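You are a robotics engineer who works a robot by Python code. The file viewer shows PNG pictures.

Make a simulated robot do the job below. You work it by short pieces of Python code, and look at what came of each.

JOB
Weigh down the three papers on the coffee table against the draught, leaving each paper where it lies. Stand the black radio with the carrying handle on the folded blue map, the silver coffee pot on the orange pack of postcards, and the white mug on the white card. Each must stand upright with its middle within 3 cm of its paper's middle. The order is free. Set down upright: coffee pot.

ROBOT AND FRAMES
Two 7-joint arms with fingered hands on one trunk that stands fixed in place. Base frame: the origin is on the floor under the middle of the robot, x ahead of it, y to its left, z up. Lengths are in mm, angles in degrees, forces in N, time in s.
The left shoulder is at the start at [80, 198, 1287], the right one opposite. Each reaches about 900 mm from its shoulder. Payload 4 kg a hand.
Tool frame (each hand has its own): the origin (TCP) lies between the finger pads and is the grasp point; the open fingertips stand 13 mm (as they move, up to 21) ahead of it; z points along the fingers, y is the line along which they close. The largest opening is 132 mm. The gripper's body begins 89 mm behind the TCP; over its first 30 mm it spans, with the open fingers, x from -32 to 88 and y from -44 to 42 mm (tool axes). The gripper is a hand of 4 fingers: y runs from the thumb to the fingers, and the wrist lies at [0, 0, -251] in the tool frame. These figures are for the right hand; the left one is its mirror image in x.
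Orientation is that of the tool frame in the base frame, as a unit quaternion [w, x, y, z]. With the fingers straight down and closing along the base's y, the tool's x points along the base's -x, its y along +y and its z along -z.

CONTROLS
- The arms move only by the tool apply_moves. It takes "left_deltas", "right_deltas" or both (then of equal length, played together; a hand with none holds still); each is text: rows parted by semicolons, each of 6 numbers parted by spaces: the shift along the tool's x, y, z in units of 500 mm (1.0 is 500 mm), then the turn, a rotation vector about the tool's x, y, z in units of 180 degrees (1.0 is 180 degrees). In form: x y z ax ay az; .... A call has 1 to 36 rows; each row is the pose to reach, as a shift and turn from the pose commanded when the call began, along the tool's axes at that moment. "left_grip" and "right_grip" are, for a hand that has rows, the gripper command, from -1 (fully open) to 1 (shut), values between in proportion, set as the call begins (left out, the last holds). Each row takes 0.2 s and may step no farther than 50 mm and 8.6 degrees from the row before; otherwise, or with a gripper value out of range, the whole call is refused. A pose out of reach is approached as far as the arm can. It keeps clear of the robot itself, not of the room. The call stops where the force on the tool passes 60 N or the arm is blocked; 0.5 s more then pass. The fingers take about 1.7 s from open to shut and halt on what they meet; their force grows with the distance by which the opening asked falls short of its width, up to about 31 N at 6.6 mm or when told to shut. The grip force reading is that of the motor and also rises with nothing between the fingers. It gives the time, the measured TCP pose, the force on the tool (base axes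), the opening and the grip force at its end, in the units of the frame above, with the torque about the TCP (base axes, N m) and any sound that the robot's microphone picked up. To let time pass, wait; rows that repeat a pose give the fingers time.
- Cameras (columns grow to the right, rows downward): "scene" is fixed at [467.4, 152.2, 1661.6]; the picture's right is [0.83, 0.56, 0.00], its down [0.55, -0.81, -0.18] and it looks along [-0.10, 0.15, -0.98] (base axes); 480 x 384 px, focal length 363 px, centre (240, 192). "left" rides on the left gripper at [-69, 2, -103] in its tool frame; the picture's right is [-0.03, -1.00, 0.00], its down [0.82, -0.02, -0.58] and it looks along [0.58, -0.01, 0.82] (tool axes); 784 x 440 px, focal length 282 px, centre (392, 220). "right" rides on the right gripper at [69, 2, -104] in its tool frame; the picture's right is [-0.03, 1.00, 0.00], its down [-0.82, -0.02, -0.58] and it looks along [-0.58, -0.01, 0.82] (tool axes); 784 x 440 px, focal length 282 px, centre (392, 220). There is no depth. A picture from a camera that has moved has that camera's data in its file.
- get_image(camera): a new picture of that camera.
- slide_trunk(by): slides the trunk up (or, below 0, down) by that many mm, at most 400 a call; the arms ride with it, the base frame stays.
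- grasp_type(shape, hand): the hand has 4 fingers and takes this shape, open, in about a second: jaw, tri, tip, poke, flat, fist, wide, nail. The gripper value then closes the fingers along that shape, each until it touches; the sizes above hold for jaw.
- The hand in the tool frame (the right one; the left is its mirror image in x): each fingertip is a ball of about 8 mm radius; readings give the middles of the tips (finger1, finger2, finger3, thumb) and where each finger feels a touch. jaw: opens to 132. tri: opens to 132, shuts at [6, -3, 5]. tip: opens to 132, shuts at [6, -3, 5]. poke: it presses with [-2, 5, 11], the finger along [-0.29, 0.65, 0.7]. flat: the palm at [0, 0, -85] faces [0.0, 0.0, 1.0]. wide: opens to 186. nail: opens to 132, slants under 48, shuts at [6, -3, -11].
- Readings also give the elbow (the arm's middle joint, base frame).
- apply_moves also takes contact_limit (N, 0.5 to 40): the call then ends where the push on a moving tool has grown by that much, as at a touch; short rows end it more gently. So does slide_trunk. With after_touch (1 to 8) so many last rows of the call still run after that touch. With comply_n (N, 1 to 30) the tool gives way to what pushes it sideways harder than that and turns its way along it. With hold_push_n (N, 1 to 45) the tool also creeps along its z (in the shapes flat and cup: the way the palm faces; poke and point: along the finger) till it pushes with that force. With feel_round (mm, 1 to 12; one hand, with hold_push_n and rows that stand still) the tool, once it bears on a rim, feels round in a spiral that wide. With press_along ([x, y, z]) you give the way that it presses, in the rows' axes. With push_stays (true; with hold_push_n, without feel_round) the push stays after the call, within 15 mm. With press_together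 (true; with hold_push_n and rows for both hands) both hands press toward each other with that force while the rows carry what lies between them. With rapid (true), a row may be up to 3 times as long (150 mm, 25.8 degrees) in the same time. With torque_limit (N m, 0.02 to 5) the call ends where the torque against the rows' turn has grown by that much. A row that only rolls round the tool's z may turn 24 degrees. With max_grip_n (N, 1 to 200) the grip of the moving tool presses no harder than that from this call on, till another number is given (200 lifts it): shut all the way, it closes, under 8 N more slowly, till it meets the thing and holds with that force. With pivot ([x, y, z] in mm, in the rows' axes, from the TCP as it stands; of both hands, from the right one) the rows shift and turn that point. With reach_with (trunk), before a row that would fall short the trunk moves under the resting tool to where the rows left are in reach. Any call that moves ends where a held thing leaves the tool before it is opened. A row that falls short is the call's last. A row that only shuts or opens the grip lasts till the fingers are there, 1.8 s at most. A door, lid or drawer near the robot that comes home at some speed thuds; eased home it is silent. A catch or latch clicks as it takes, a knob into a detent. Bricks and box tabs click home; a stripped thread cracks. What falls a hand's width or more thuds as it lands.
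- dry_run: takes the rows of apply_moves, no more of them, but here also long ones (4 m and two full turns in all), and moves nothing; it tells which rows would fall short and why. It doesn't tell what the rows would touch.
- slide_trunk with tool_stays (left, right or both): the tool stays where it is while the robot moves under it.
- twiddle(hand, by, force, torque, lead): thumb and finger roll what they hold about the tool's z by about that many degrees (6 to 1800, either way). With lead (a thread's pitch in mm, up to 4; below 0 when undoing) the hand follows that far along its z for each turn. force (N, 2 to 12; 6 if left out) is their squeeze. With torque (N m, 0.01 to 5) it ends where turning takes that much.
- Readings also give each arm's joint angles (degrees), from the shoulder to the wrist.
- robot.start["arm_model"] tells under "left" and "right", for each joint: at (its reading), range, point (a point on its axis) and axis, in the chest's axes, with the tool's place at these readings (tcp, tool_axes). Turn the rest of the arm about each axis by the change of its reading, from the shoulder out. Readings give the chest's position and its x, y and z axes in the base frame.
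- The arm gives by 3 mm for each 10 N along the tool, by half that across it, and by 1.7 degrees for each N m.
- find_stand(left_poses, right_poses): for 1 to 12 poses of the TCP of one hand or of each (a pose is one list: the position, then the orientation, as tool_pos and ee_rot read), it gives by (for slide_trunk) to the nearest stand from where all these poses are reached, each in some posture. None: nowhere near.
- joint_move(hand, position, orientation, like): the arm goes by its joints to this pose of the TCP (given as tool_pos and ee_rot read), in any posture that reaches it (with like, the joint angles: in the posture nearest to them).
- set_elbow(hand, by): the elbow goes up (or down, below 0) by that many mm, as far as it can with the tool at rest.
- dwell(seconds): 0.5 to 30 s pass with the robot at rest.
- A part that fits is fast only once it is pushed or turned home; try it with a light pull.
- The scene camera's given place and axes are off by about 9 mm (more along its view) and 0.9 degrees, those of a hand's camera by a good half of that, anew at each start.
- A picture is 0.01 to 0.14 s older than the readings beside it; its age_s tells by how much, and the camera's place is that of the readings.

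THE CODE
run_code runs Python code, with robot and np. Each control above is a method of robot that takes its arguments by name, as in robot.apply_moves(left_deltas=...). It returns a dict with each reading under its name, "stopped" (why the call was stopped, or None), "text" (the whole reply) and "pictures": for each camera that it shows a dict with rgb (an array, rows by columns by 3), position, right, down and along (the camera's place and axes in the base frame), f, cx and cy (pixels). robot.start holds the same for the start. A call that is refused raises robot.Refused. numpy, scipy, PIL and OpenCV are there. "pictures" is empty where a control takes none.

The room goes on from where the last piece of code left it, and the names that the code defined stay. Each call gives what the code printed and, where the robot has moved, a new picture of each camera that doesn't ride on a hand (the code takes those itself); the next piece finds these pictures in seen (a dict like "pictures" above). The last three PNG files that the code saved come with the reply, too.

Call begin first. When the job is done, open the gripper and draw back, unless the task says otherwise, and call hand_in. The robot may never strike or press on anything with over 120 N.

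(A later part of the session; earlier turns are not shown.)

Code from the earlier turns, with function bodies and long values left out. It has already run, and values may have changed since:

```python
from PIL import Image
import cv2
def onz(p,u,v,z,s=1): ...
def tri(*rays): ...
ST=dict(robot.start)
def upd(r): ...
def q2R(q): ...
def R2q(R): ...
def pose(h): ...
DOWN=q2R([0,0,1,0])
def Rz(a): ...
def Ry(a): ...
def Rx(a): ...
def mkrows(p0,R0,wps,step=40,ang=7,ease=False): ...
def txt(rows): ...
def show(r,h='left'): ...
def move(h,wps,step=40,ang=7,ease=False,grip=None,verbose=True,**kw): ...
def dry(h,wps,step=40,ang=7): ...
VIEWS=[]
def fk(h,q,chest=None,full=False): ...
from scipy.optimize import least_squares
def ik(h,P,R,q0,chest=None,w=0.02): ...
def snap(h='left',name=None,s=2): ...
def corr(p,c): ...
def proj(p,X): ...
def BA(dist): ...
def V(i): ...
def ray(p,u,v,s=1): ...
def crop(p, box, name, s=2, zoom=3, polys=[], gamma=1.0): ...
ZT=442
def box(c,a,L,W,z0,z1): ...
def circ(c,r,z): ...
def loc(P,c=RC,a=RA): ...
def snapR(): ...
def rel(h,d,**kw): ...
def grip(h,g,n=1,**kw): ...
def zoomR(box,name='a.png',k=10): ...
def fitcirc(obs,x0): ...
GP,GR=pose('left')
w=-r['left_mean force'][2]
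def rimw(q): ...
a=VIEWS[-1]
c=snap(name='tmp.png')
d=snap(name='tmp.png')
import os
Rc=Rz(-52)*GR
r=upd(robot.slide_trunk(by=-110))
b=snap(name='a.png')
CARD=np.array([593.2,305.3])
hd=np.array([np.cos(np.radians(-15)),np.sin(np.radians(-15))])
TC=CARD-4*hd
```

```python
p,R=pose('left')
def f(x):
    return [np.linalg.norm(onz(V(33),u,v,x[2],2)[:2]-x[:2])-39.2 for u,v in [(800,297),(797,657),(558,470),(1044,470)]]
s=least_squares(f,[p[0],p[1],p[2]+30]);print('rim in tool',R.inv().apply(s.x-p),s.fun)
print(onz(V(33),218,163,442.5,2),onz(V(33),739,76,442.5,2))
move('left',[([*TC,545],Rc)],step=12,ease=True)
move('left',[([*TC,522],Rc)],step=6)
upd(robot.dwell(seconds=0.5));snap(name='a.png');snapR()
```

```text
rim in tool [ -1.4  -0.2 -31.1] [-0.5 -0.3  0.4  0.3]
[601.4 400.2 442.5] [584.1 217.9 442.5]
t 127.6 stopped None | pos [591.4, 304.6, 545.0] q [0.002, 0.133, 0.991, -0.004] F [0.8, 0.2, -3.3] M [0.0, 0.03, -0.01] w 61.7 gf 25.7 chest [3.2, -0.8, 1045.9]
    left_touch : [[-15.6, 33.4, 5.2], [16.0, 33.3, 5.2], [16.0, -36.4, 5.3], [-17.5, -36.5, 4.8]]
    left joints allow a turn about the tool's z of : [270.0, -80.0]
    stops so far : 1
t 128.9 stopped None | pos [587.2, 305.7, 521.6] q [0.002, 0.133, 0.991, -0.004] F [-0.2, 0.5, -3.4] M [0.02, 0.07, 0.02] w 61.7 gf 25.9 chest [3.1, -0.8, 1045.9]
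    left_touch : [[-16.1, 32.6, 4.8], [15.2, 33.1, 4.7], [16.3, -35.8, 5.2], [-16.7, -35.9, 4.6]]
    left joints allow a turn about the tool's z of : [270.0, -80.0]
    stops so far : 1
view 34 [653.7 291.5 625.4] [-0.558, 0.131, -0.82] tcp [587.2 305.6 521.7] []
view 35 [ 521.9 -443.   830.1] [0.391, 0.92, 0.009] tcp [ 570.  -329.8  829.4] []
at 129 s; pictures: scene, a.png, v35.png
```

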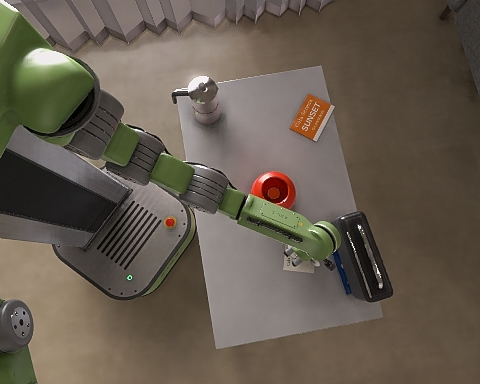

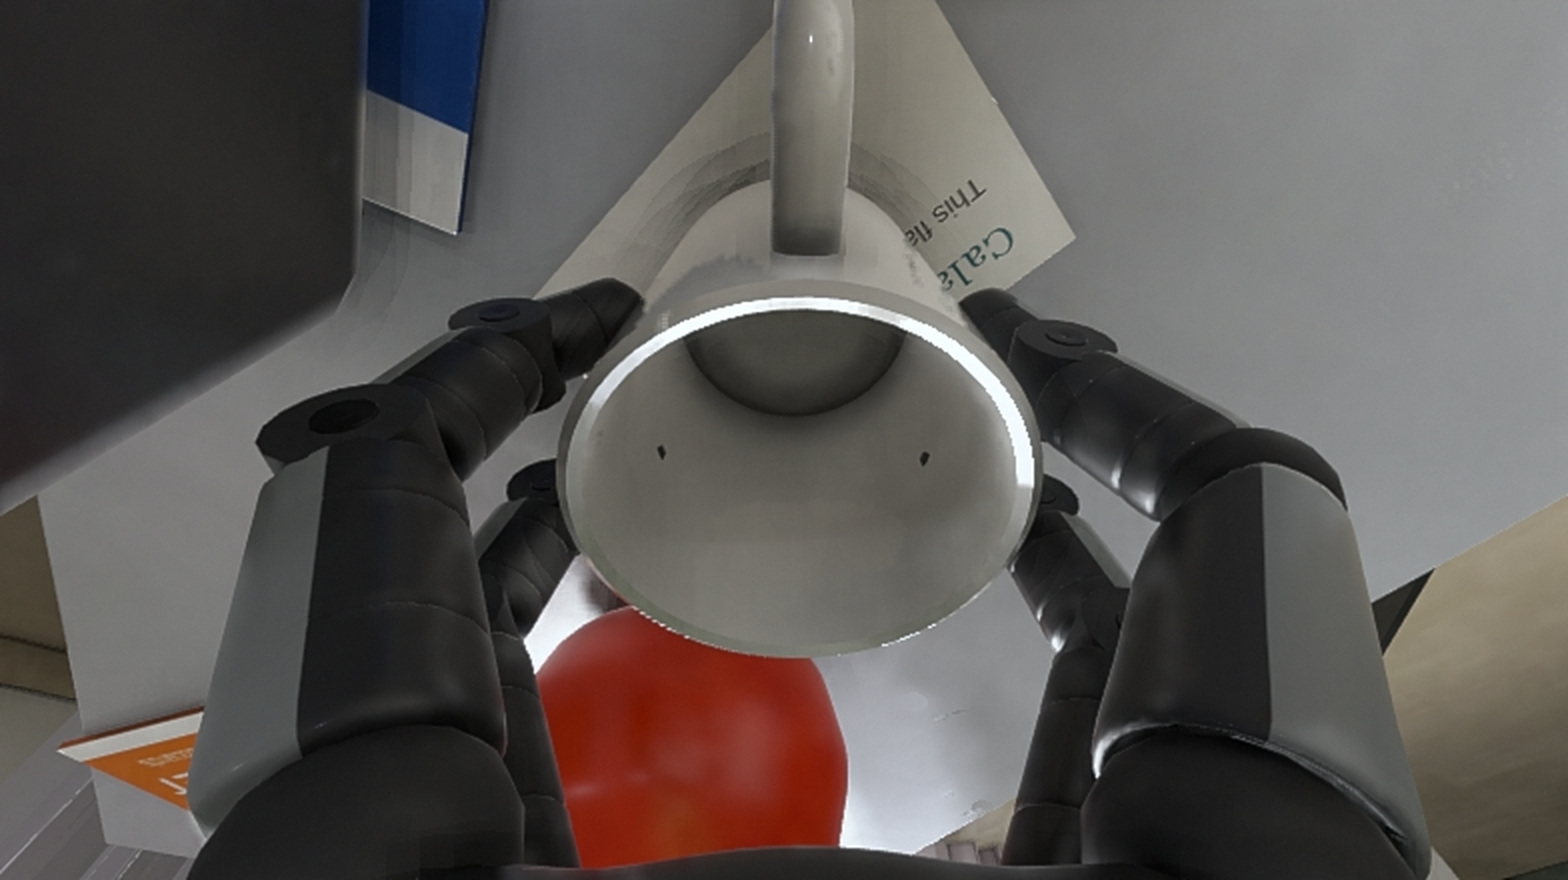

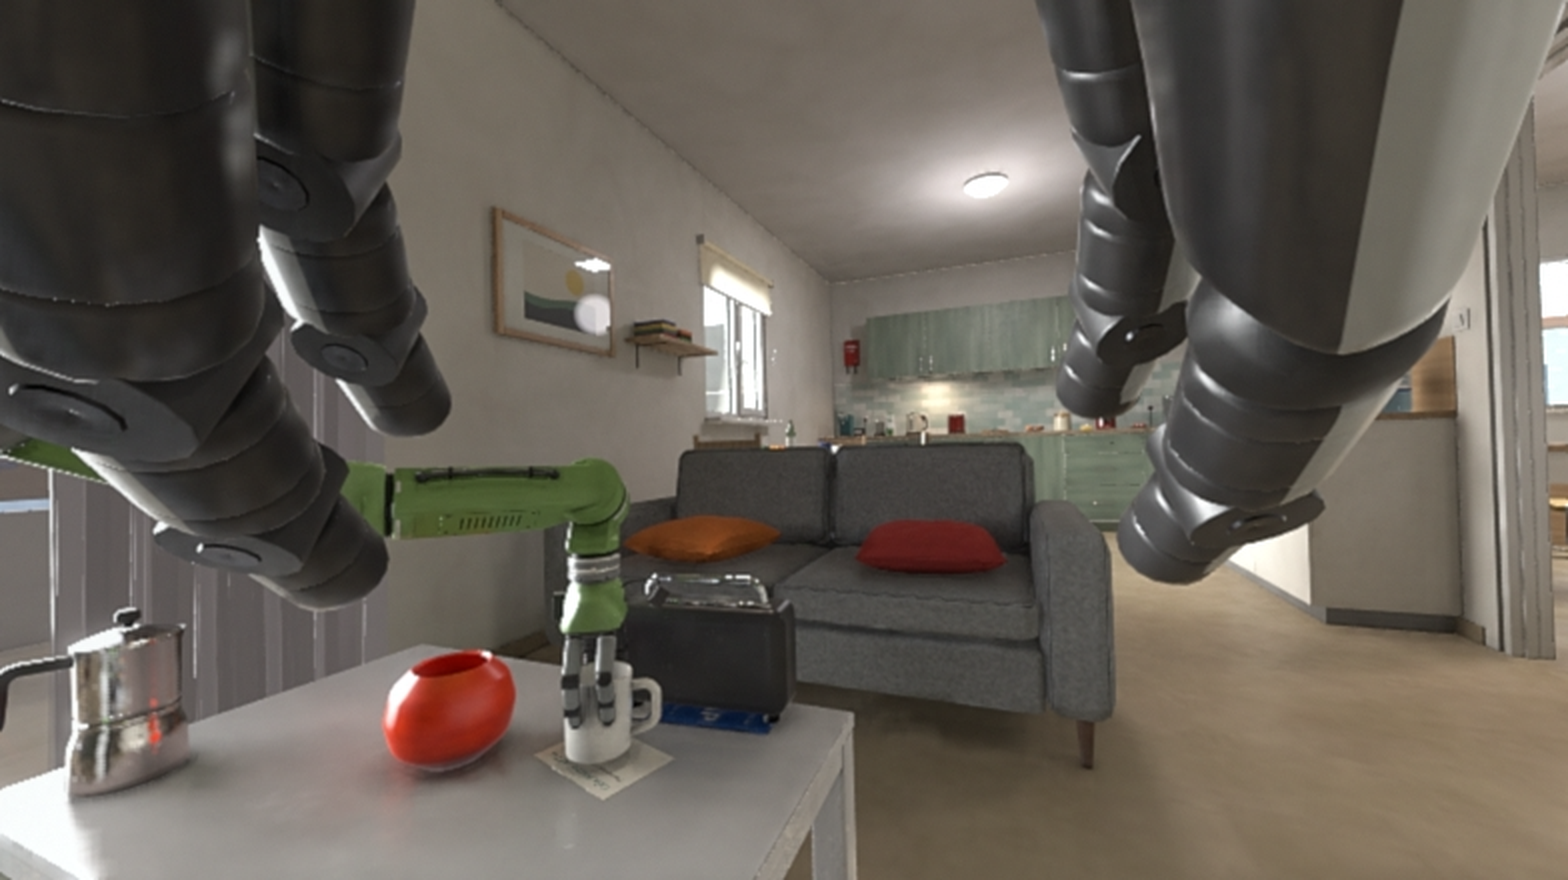

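```python
rel('left',[2,1,-24],step=1.5,contact_limit=3)
r=upd(robot.dwell(seconds=0.6));print(r['left_tool_pos'],r['left_mean force'],r['left_moment'])
for i in range(4):
    if r['left_mean force'][2]>-0.7:break
    rel('left',[0,0,-0.8],step=1,verbose=False)
    r=upd(robot.dwell(seconds=0.5));print(r['left_tool_pos'],r['left_mean force'],r['left_moment'])
snap(name='a.png')
```

```text
t 132.1 stopped stopped in row 11 (left hand): the force on the tool changed by as much as was asked; the commanded pose now lies on the row's line, as far along as the tool got | pos [590.4, 307.2, 509.6] q [0.001, 0.129, 0.992, -0.004] F [0.0, 0.4, -3.8] M [0.0, 0.01, 0.0] w 61.7 gf 26.1 chest [3.0, -0.8, 1045.9]
    left_touch : [[-16.4, 33.1, 5.1], [15.5, 32.9, 5.4], [16.2, -35.7, 4.1], [-17.4, -36.4, 4.9]]
    left joints allow a turn about the tool's z of : [270.0, -80.0]
    stops so far : 1
    stopped in row 11 (left hand) : the force on the tool changed by as much as was asked; the commanded pose now lies on the row's line, as far along as the tool got
[590.0, 307.3, 509.4] [-0.2, -0.1, -2.44] [0.01, -0.01, -0.03]
[589.3, 305.9, 510.5] [0.67, -0.77, -1.38] [0.01, -0.05, 0.02]
[588.8, 305.8, 510.2] [0.91, -0.37, 0.57] [0.06, -0.15, -0.02]
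view 36 [656.1 291.5 613.4] [-0.558, 0.129, -0.82] tcp [588.8 305.8 510.2] []
at 135 s; pictures: scene, a.png
```

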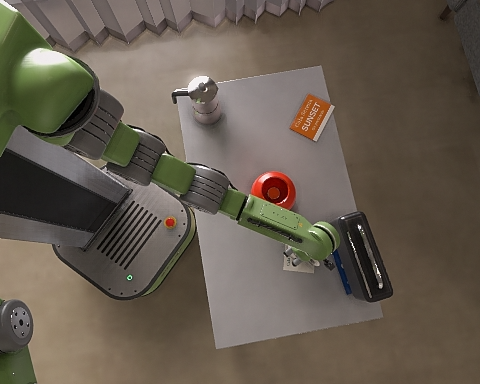

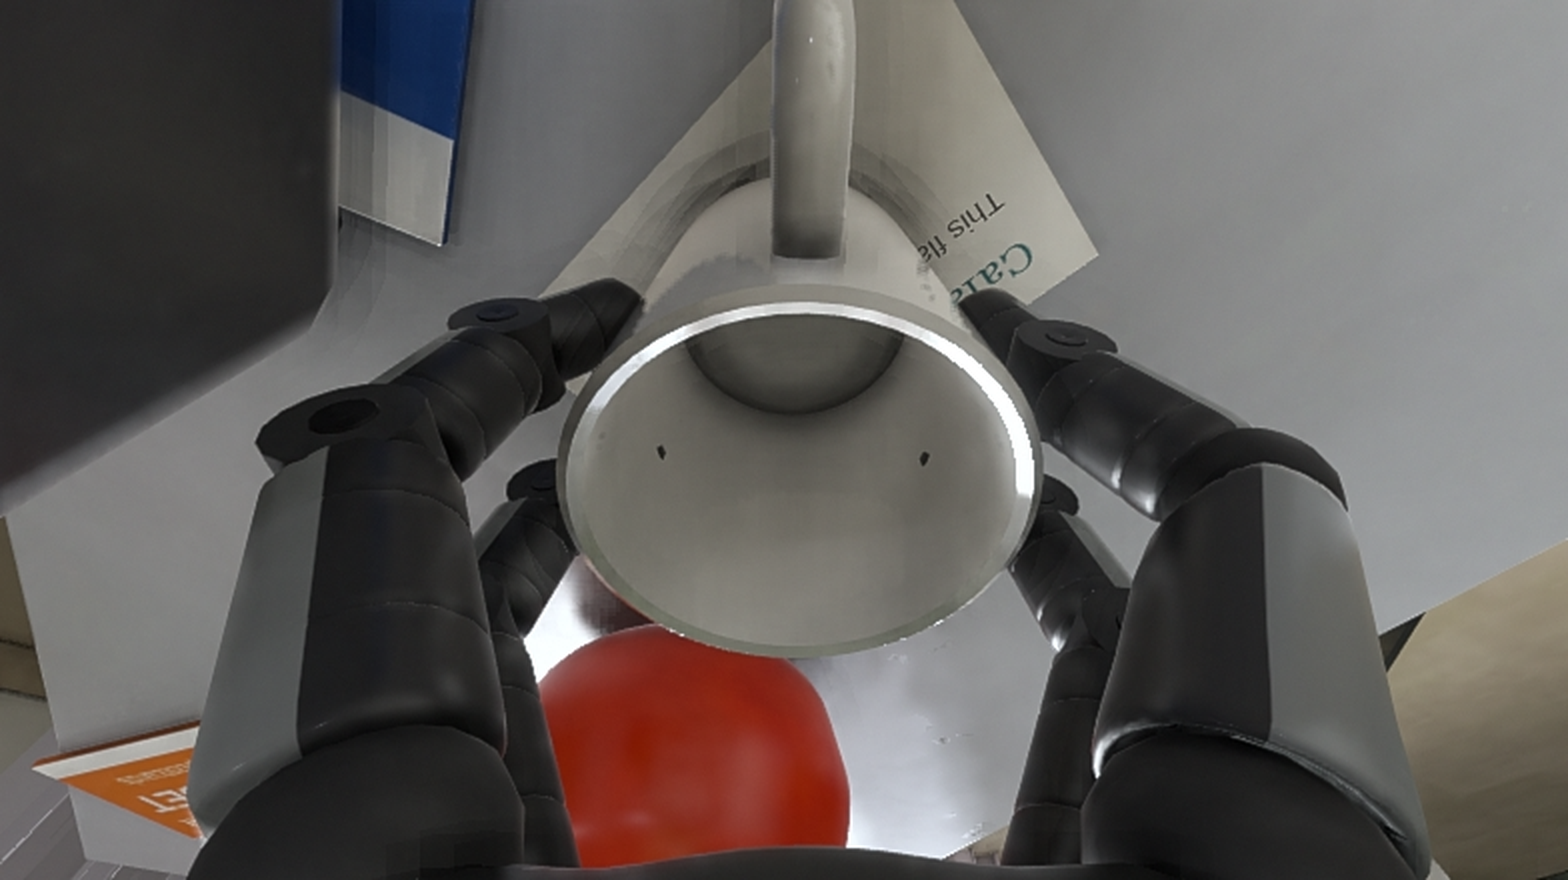

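```python
grip('left',-0.55,n=2)
p,R=pose('left')
move('left',[(p+[0,0,55],R)],step=8,contact_limit=3)
move('left',[(p+[0,0,190],R)],step=20)
upd(robot.dwell(seconds=0.5));snap(name='a.png');snapR()
```

```text
t 140.9 stopped None | pos [588.8, 306.2, 510.3] q [0.003, 0.13, 0.992, -0.002] F [0.1, 1.0, 0.6] M [-0.05, 0.01, 0.01] w 97.6 gf 0.0 chest [2.8, -1.0, 1045.9]
    left_mean force : [-0.11, -0.04, 0.02]
    right_mean force : [0.11, -0.04, 0.15]
    left joints allow a turn about the tool's z of : [270.0, -80.0]
    stops so far : 1
[[-18.2, 59.6, 5.5], [17.3, 59.0, 5.0], [18.4, -59.0, 4.3], [-19.1, -60.2, 4.8]]
t 143.5 stopped None | pos [589.4, 306.7, 562.6] q [-0.001, 0.129, 0.992, -0.006] F [-0.3, -0.5, 0.4] M [0.0, -0.03, -0.01] w 97.6 gf 0.1 chest [2.7, -1.0, 1045.9]
    left joints allow a turn about the tool's z of : [280.0, -70.0]
    stops so far : 1
t 145.3 stopped None | pos [587.7, 306.7, 700.9] q [0.005, 0.131, 0.991, 0.0] F [0.2, 0.2, -0.1] M [-0.02, -0.03, 0.01] w 97.6 gf 0.0 chest [2.4, 0.1, 1045.1]
    left joints allow a turn about the tool's z of : [300.0, -60.0]
    stops so far : 1
view 37 [654.5 290.9 805.2] [-0.556, 0.134, -0.82] tcp [587.3 306.7 701.1] []
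view 38 [ 521.7 -443.2  830.2] [0.391, 0.92, 0.009] tcp [ 569.7 -329.9  829.5] []
at 146 s; pictures: scene, a.png, v38.png
```

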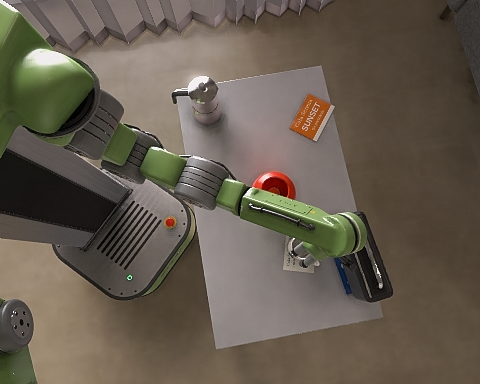

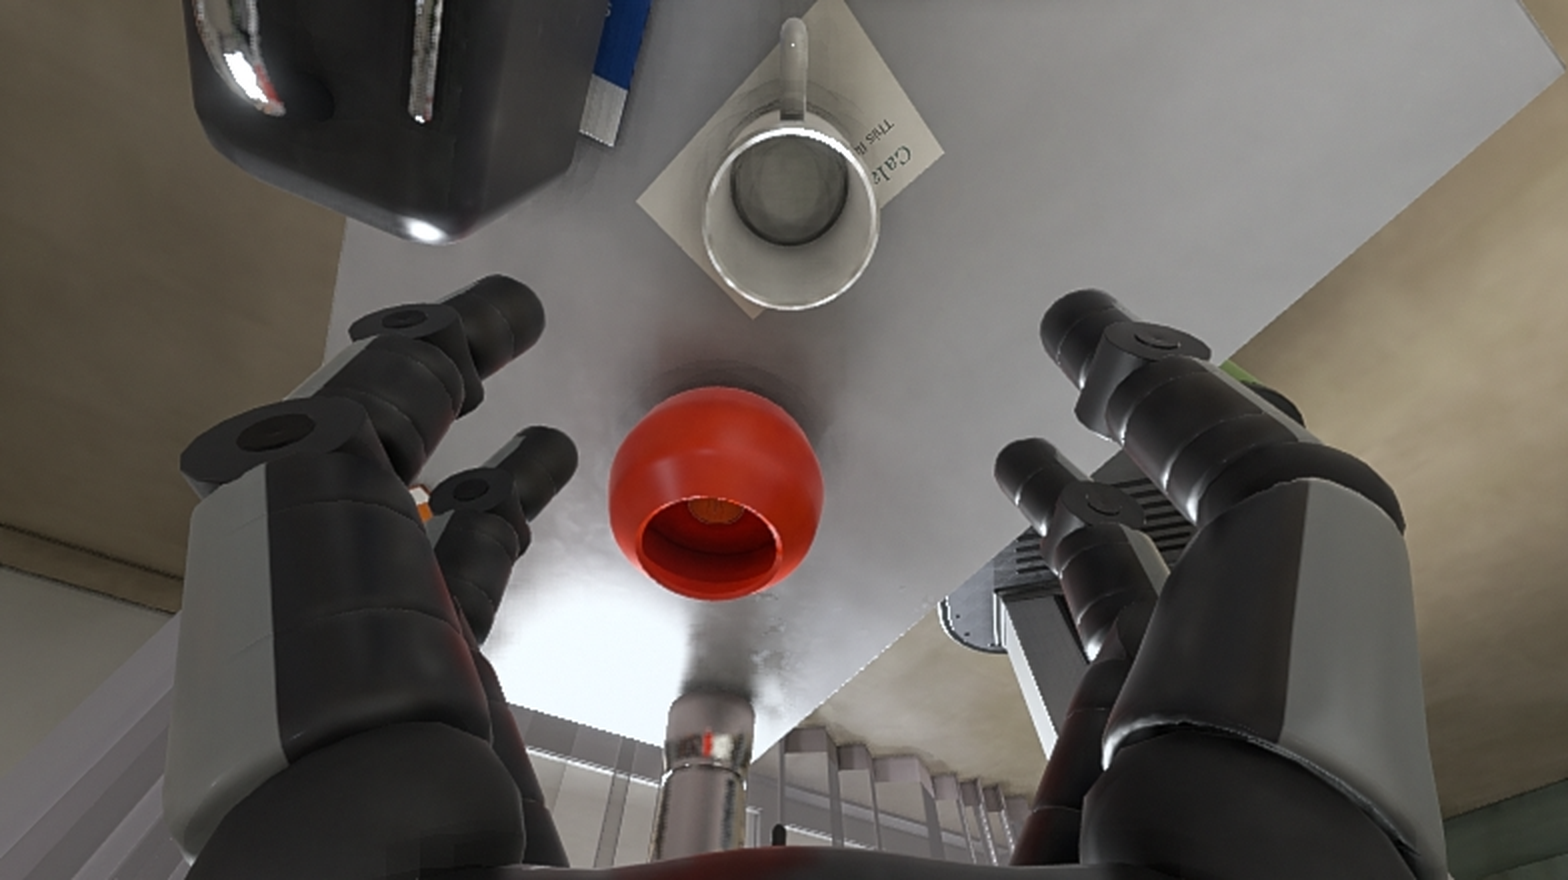

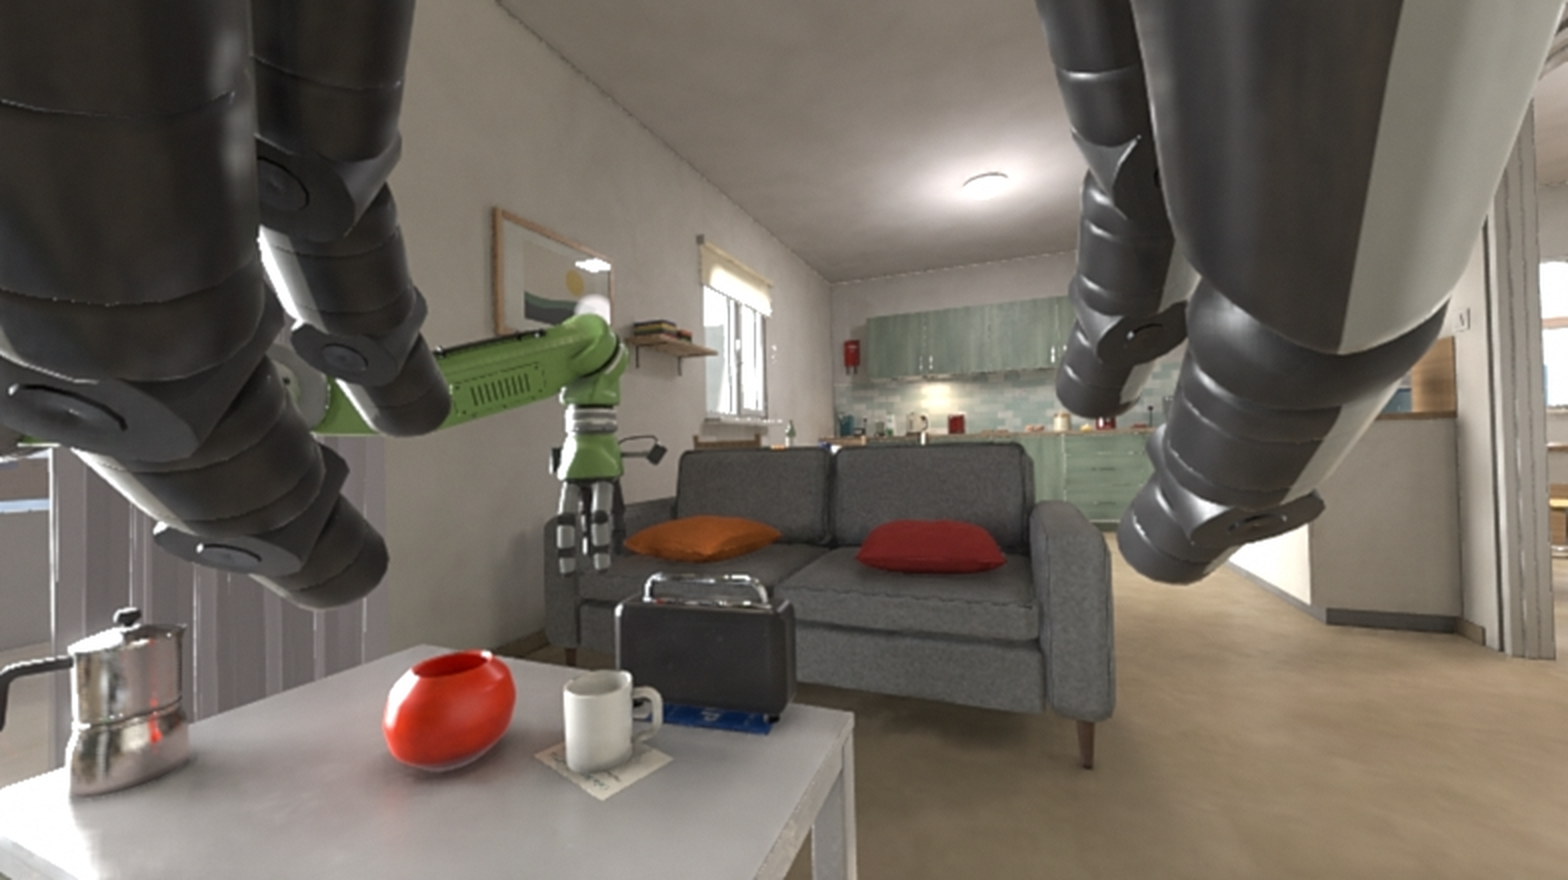

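```python
def f(x): return [np.linalg.norm(onz(V(37),u,v,538.5,2)[:2]-x[:2])-x[2] for u,v in [(790,127),(791,310),(701,222),(881,222)]]
s=least_squares(f,[590,305,39]);print('mug',s.x)
c1,c3=onz(V(37),637,201,442.5,2),onz(V(37),944,153,442.5,2);print('card',c1,c3,(c1+c3)/2)
r=upd(robot.slide_trunk(by=200));show(r)
wA=[([450,500,830],Rz(5)*DOWN),([300,570,740],Rz(15)*DOWN)]
wB=[([220,680,770],Rz(55)*DOWN),([90,690,760],Rz(90)*DOWN)]
r=dry('left',wA+wB)
if 'every row' in r['text']:
    move('left',wA,step=30,grip=-1);upd(robot.dwell(seconds=0.5));snap();print(ST['left_joint angles'])
    move('left',wB,step=30);upd(robot.dwell(seconds=0.5));snap();print(ST['left_joint angles'])
```

```text
mug [586.4 305.9  39.7]
card [598.6 396.3 442.5] [581.3 216.  442.5] [590.  306.2 442.5]
t 148.9 stopped None | pos [587.8, 308.5, 900.2] q [0.004, 0.131, 0.991, -0.001] F [0.5, -0.3, -0.3] M [0.02, 0.0, -0.02] w 97.6 gf 0.1 chest [4.0, 0.4, 1243.9]
    stops so far : 1
every row is in reach
left fingertips at the last pose, as now bent (base frame): [[32.0, 708.0, 755.0], [32.0, 672.0, 755.0], [150.0, 671.0, 755.0], [151.0, 708.0, 755.0]]
t 152.7 stopped None | pos [301.2, 570.7, 739.7] q [0.0, -0.129, 0.992, 0.001] F [-0.3, -0.3, 0.3] M [0.0, -0.02, -0.02] w 132.1 gf 0.0 chest [3.1, -0.6, 1236.5]
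    left joints allow a turn about the tool's z of : [260.0, -90.0]
    stops so far : 1
view 39 [367.5 588.9 843.5] [-0.557, -0.161, -0.815] tcp [301.2 570.6 739.8] []
[59.5, -9.2, 59.3, 46.9, 40.8, -119.9, 86.1]
t 156.1 stopped None | pos [90.1, 690.8, 759.6] q [0.0, 0.708, -0.706, 0.001] F [-0.3, 0.0, -0.5] M [-0.01, 0.01, -0.01] w 132.1 gf 0.0 chest [1.3, 1.9, 1232.9]
    left joints allow a turn about the tool's z of : [310.0, -50.0]
    stops so far : 1
view 40 [ 86.9 760.5 862.3] [0.013, -0.579, -0.815] tcp [ 89.9 689.5 758.9] []
[89.0, 6.4, 58.2, 29.1, 38.1, -115.0, 129.1]
at 157 s; pictures: scene, v39.png, v40.png
```

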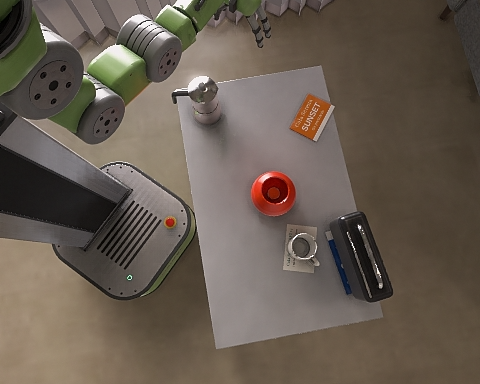

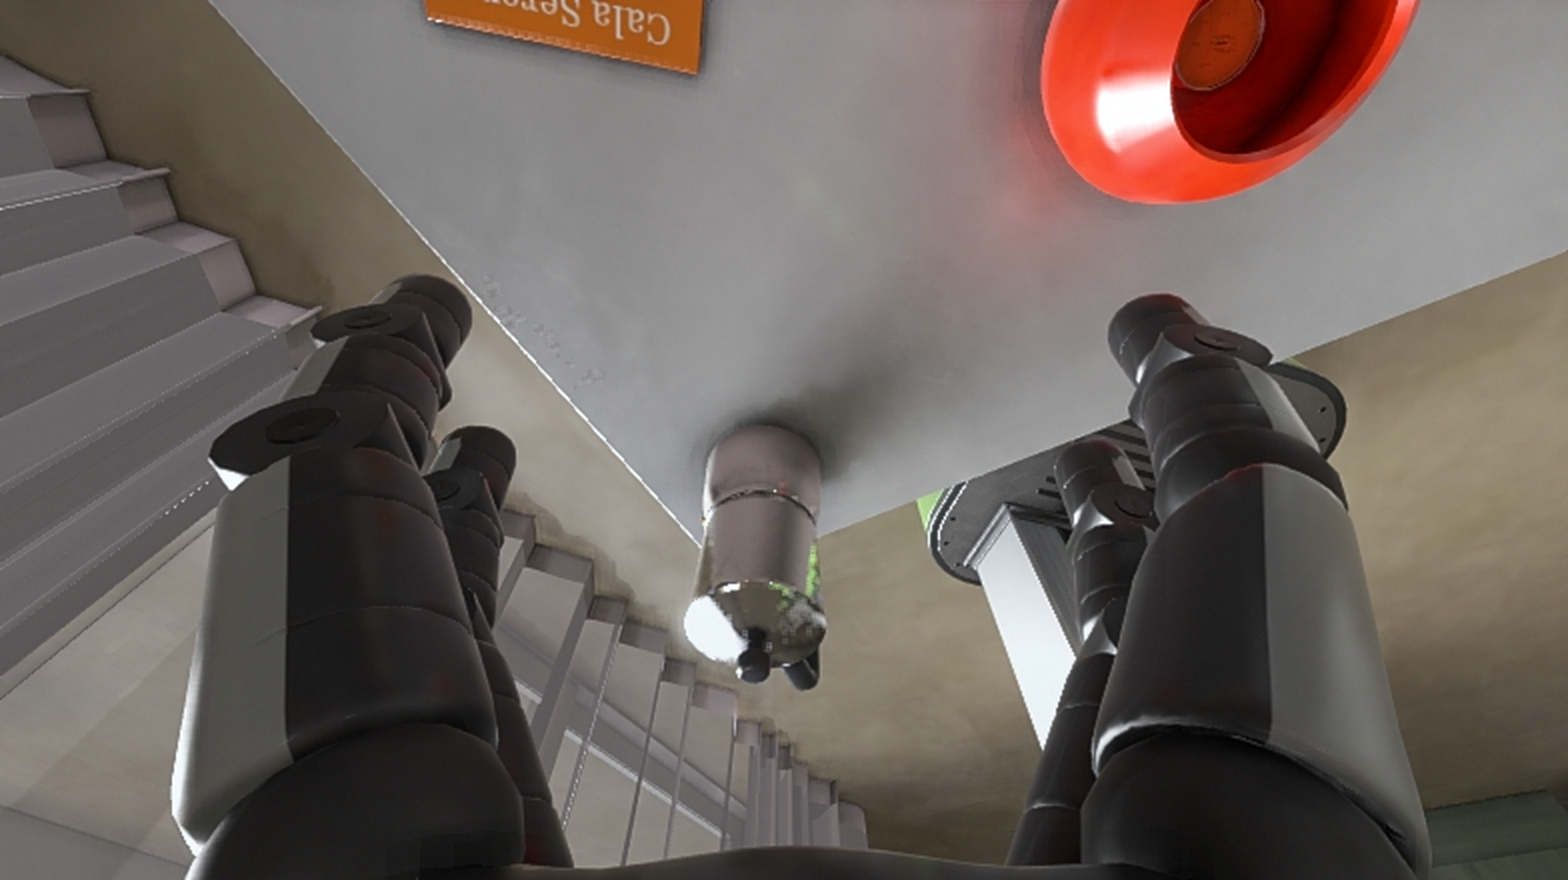

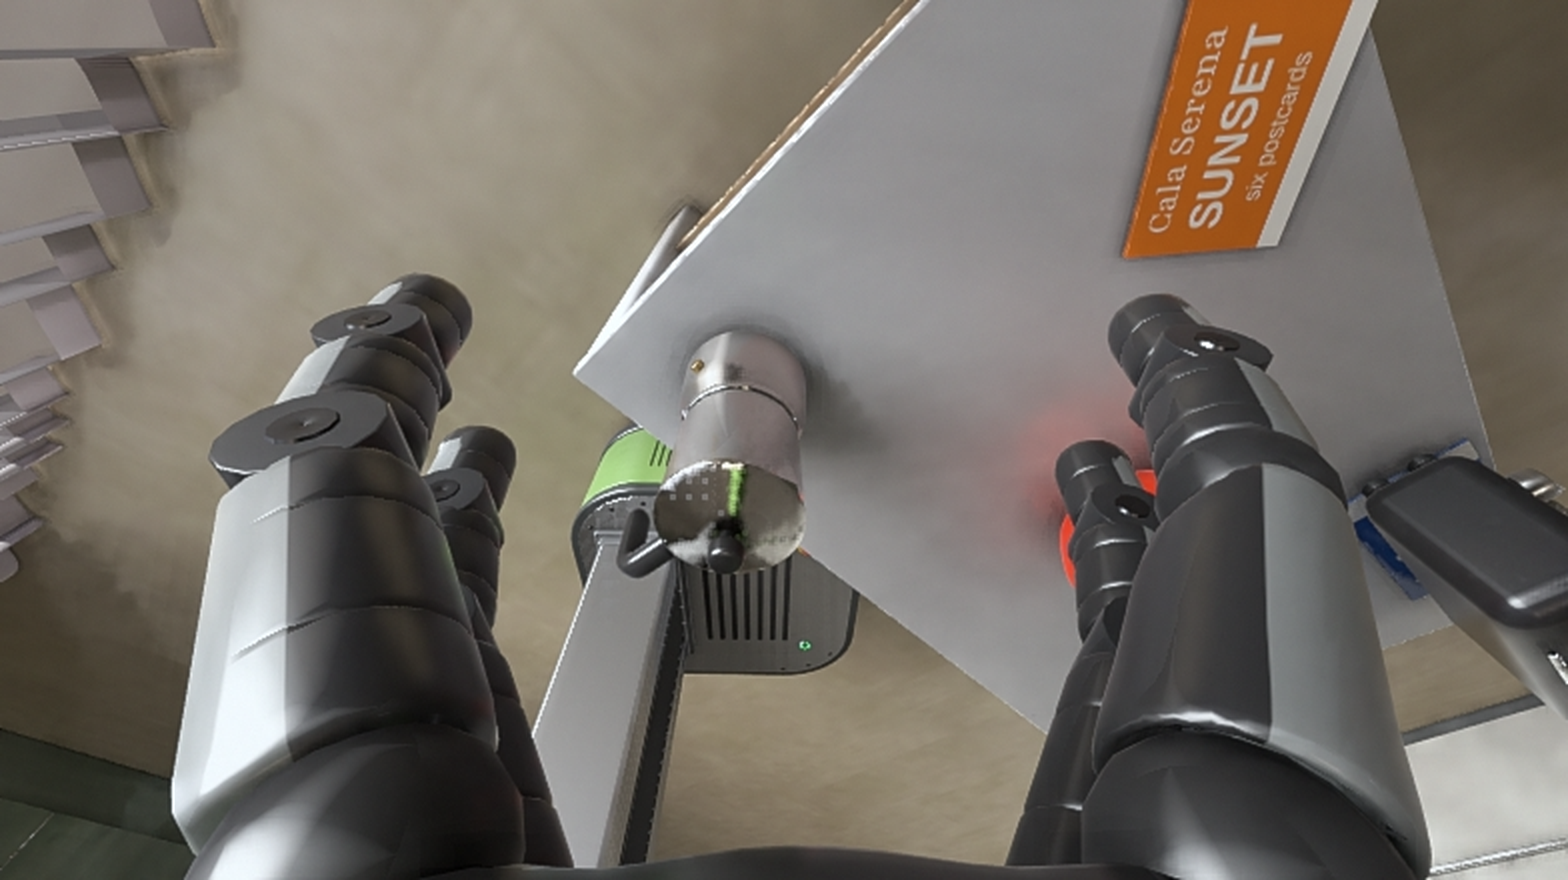

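```python
print('knob',tri(ray(V(39),752,666,2),ray(V(40),723,552,2)))
print('handle bend',tri(ray(V(39),803,678,2),ray(V(40),631,565,2),ray(V(0),607,637,2)))
x=fitcirc([(V(39),[(755,582),(686,622),(826,622),(725,660),(790,663)]),(V(40),[(732,461),(655,512),(805,520),(700,567),(760,568)])],[60,520,620,45])
xb=fitcirc([(V(39),[(762,423),(720,440),(808,445)]),(V(40),[(745,333),(700,345),(793,355)])],[60,520,445,50])
xw=fitcirc([(V(39),[(760,490),(712,510),(812,515)]),(V(40),[(735,387),(690,407),(795,420)])],[60,520,520,45])
PC=x[:2]
P=[circ(PC,x[3],x[2]),circ(PC,51,ZT),circ(PC,xw[3],xw[2])]
ims=[crop(V(39),(640,400,880,720),None,polys=P,gamma=.7),crop(V(40),(600,300,840,620),None,polys=P,gamma=.7)]
Image.fromarray(np.hstack(ims)).save('a.png')
im=VIEWS[20]['rgb'][::-1,::-1][235:345,0:110]
Image.fromarray(im).resize((1100,1100),Image.BICUBIC).save('b.png')
print([onz(V(39),u,v,446,2) for u,v in((427,20),(697,72))],[onz(V(40),u,v,446,2) for u,v in((1125,257),(1278,245))])
```

```text
knob (array([ 56.2, 521.4, 636.6]), [0.2, 0.2])
handle bend (array([-10.2, 466.9, 597. ]), [0.8, 1.2, 0.7])
[ 57.9 519.6 609.5  45. ] [-1.1  1.1  0.1 -1.7  0.7  0.7 -0.4  0.2  0.7 -0.3]
[ 57.4 519.9 443.2  48.1] [ 1.4  0.7 -0.9 -2.5  1.3  0. ]
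[ 58.5 519.8 523.5  43. ] [ 0.   0.3  0.  -0.2 -0.  -0.2]
[array([316.3, 783.6, 446. ]), array([334.3, 634. , 446. ])] [array([335.8, 633.5, 446. ]), array([442.4, 644.7, 446. ])]
at 157 s; pictures: a.png, b.png
```

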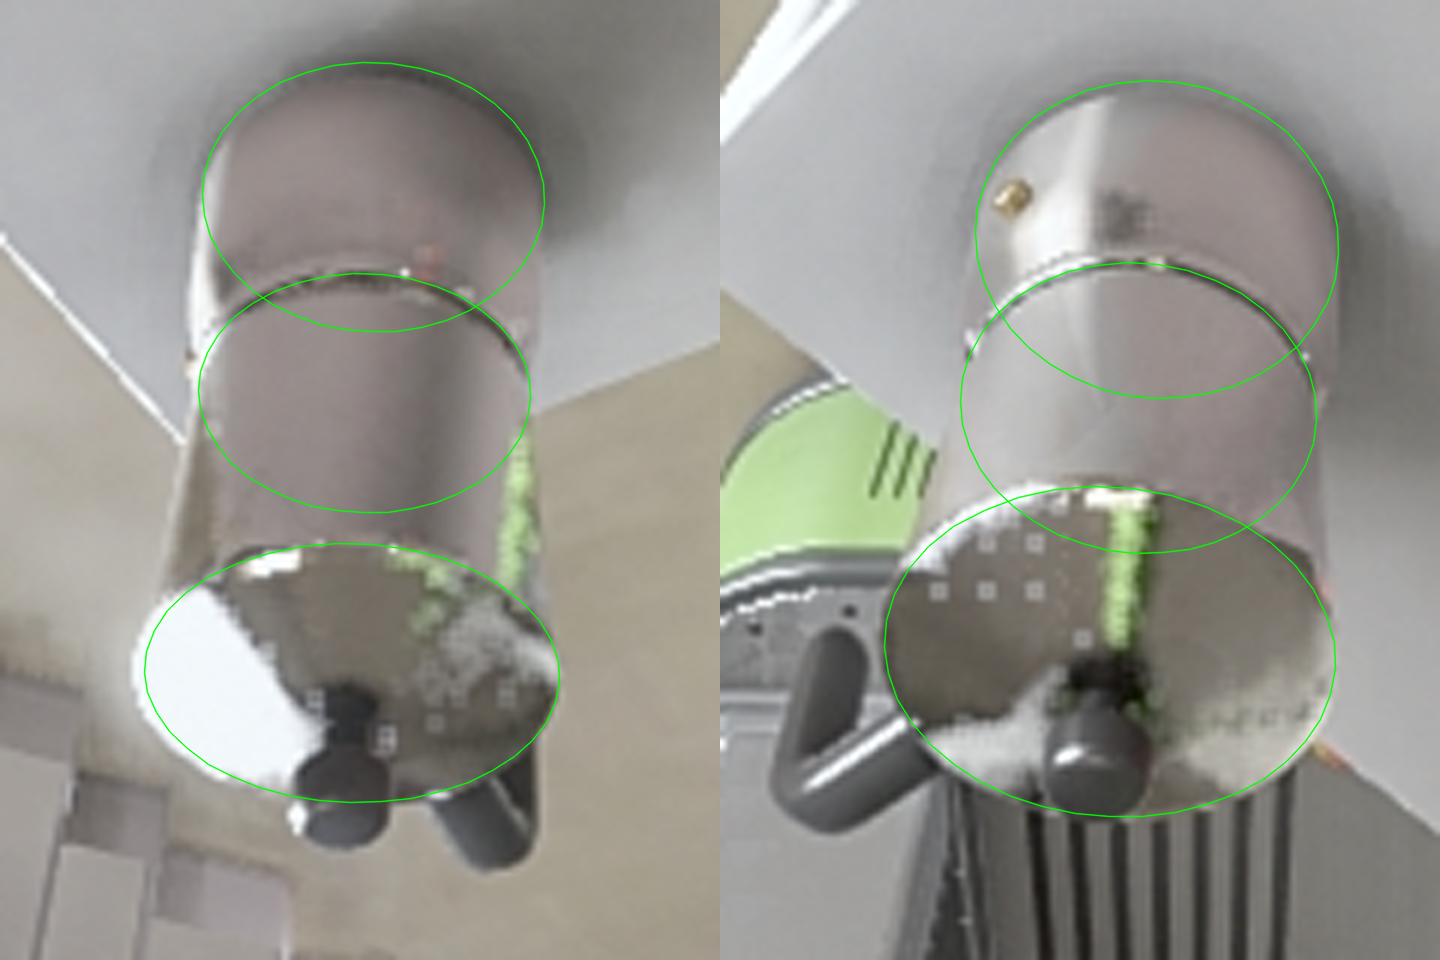

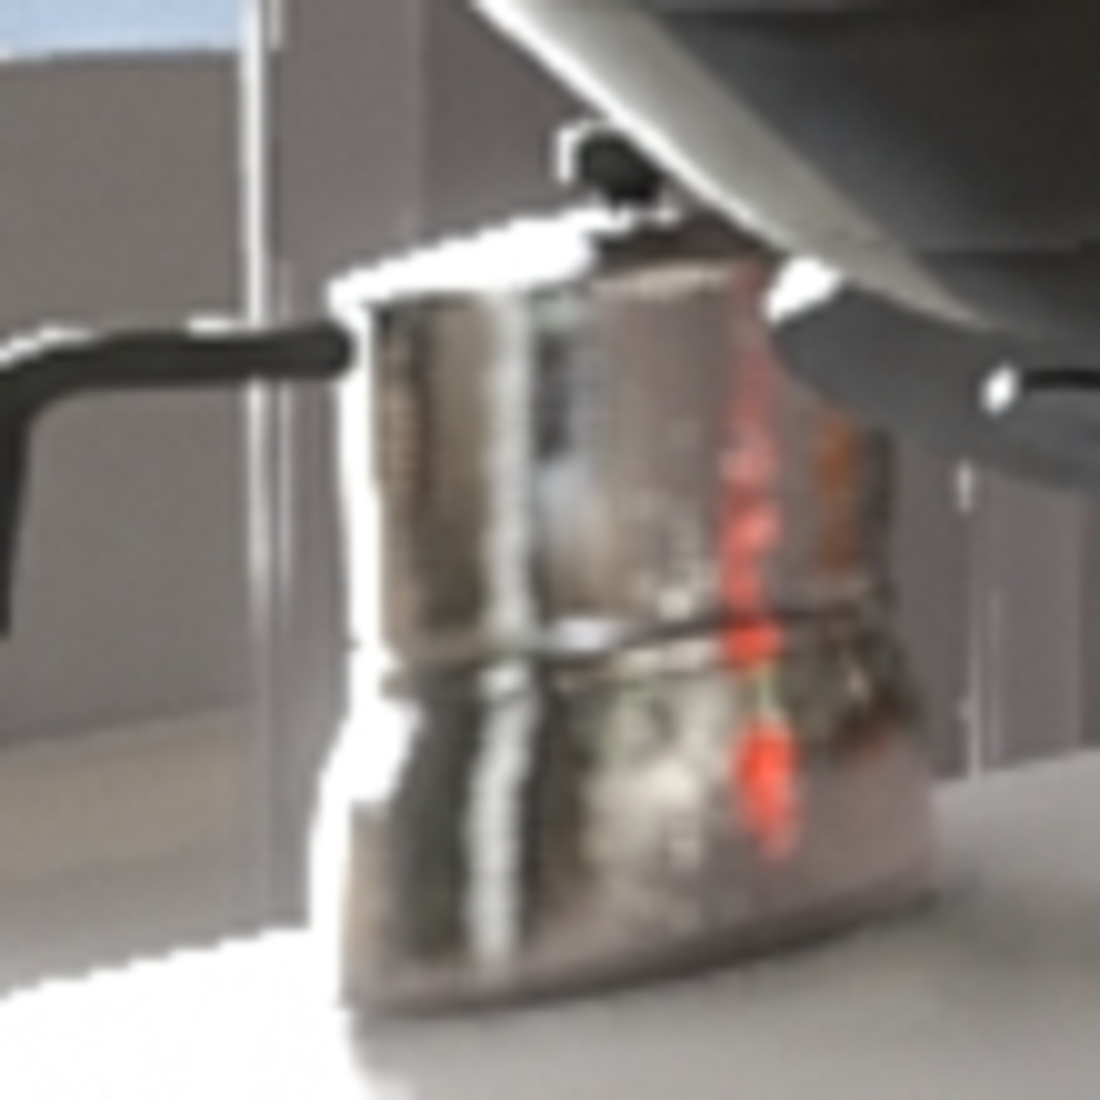

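```python
PC=np.array([57.3,520.2]);Rk=Rz(38)*DOWN
r=upd(robot.slide_trunk(by=50));show(r)
wps=[([70,600,735],Rz(55)*DOWN),([*PC,695],Rk)]
r=dry('left',wps+[([*PC,575],Rk)],step=25)
if 'every row' in r['text']:
    move('left',wps,step=20);print(ST['left_joint angles'],ST['left_elbow'])
    upd(robot.dwell(seconds=0.5));snap(name='tmp.png');i=len(VIEWS)-1
    crop(V(i),(0,0,1568,880),'tmp.png',polys=[circ(PC,45,609.5),circ(PC,48,ZT)],zoom=1)
```

```text
t 157.8 stopped None | pos [90.1, 690.5, 808.7] q [-0.002, -0.707, 0.707, 0.0] F [-1.0, 0.3, -0.6] M [-0.03, 0.01, 0.0] w 132.1 gf 0.1 chest [2.8, 1.0, 1284.0]
    stops so far : 1
every row is in reach
left fingertips at the last pose, as now bent (base frame): [[27.0, 589.0, 570.0], [-2.0, 566.0, 570.0], [89.0, 450.0, 570.0], [118.0, 472.0, 570.0]]
t 160.7 stopped None | pos [56.2, 519.5, 695.7] q [0.002, -0.328, 0.945, 0.003] F [-0.4, 0.8, -0.4] M [-0.02, 0.02, 0.03] w 132.1 gf 0.0 chest [2.3, -0.2, 1283.2]
    left joints allow a turn about the tool's z of : [240.0, -110.0]
    stops so far : 1
[94.4, -31.1, 57.2, 59.5, 32.6, -103.3, 66.0] [78.8, 216.2, 1004.5]
view 41 [110.8 563.4 798.4] [-0.442, -0.365, -0.82] tcp [ 56.3 519.5 695.7] []
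at 161 s; pictures: scene, tmp.png
```

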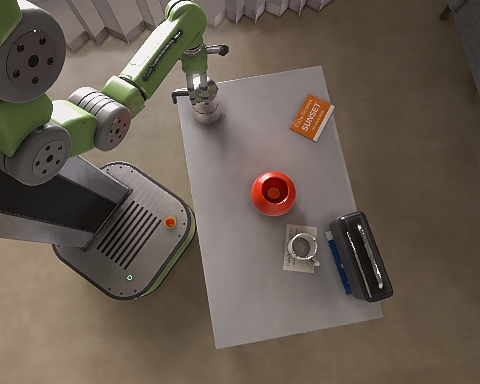

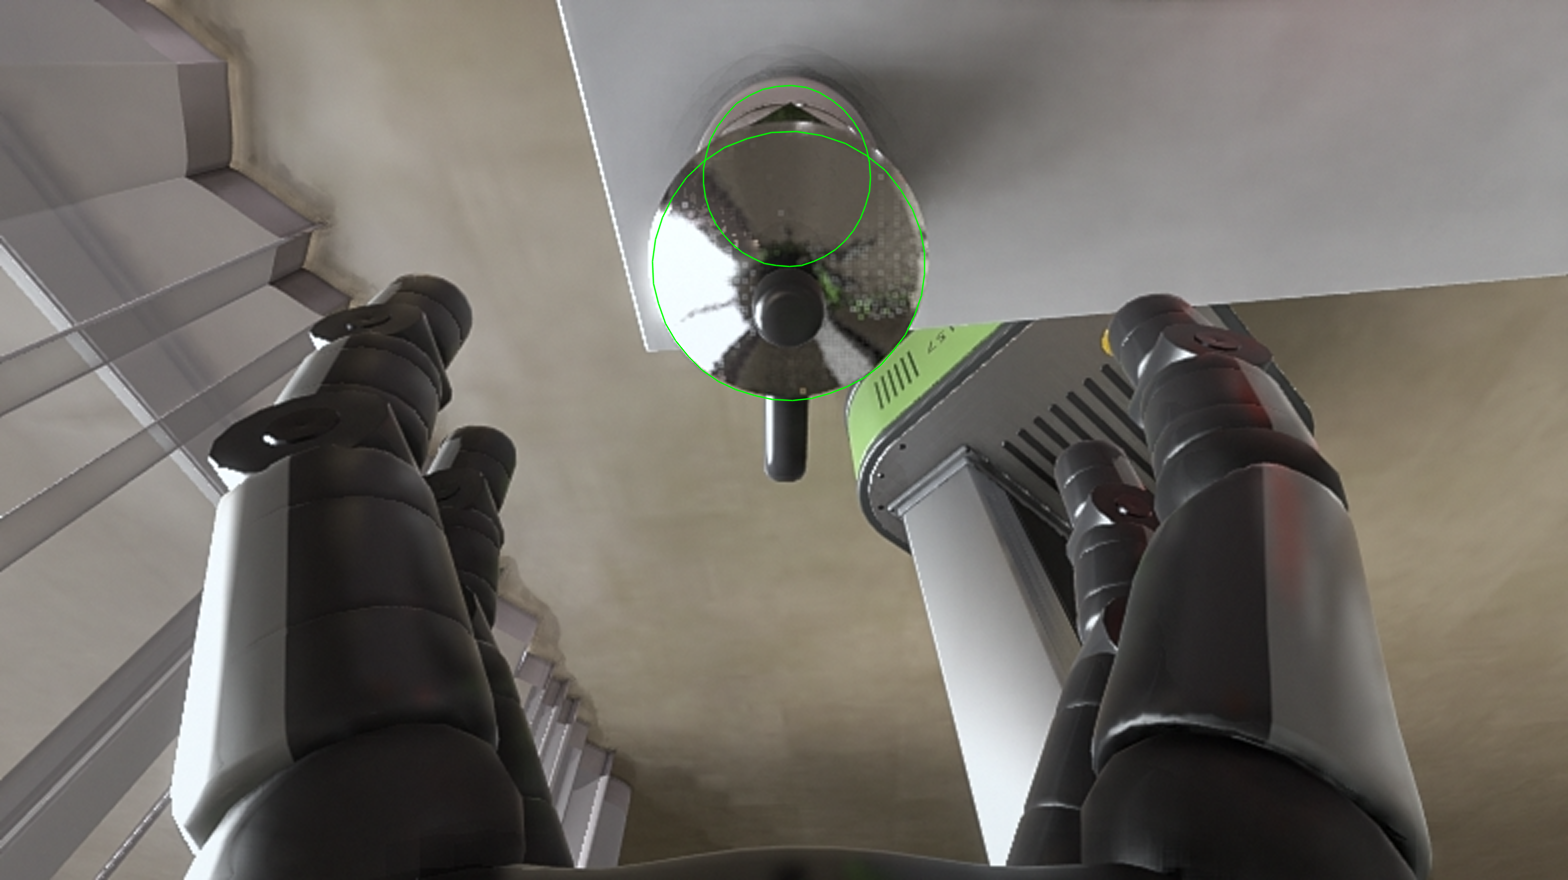

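```python
x=fitcirc([(V(41),[(790,121),(790,398),(650,258),(928,258)]),(V(40),[(732,461),(655,512),(805,520),(700,567),(760,568)])],[60,520,610,45])
PC=x[:2]
move('left',[([*PC,630],Rk)],step=12)
move('left',[([*PC,574],Rk)],step=5,contact_limit=3)
upd(robot.dwell(seconds=0.5));snap(name='tmp.png');i=len(VIEWS)-1
crop(V(i),(0,0,1568,880),'tmp.png',polys=[circ(PC,x[3],x[2])],zoom=1)
```

```text
[ 58.6 521.4 611.1  45.2] [ 0.8 -0.1 -0.1  0.5 -0.  -0.3 -0.8  0.7 -0.7]
t 162.8 stopped None | pos [59.6, 521.7, 631.8] q [-0.001, -0.324, 0.946, -0.003] F [-0.5, 0.4, -0.1] M [-0.02, 0.01, 0.02] w 132.1 gf 0.1 chest [2.3, -0.0, 1283.2]
    left joints allow a turn about the tool's z of : [230.0, -110.0]
    stops so far : 1
t 165.7 stopped None | pos [58.6, 521.8, 572.5] q [-0.001, -0.324, 0.946, -0.003] F [0.8, 0.3, -0.6] M [-0.01, 0.02, 0.01] w 132.1 gf 0.1 chest [2.2, -0.0, 1283.2]
    left joints allow a turn about the tool's z of : [230.0, -120.0]
    stops so far : 1
view 42 [112.  565.3 676.3] [-0.445, -0.369, -0.816] tcp [ 57.  519.5 571.8] []
at 166 s; pictures: scene, tmp.png
```

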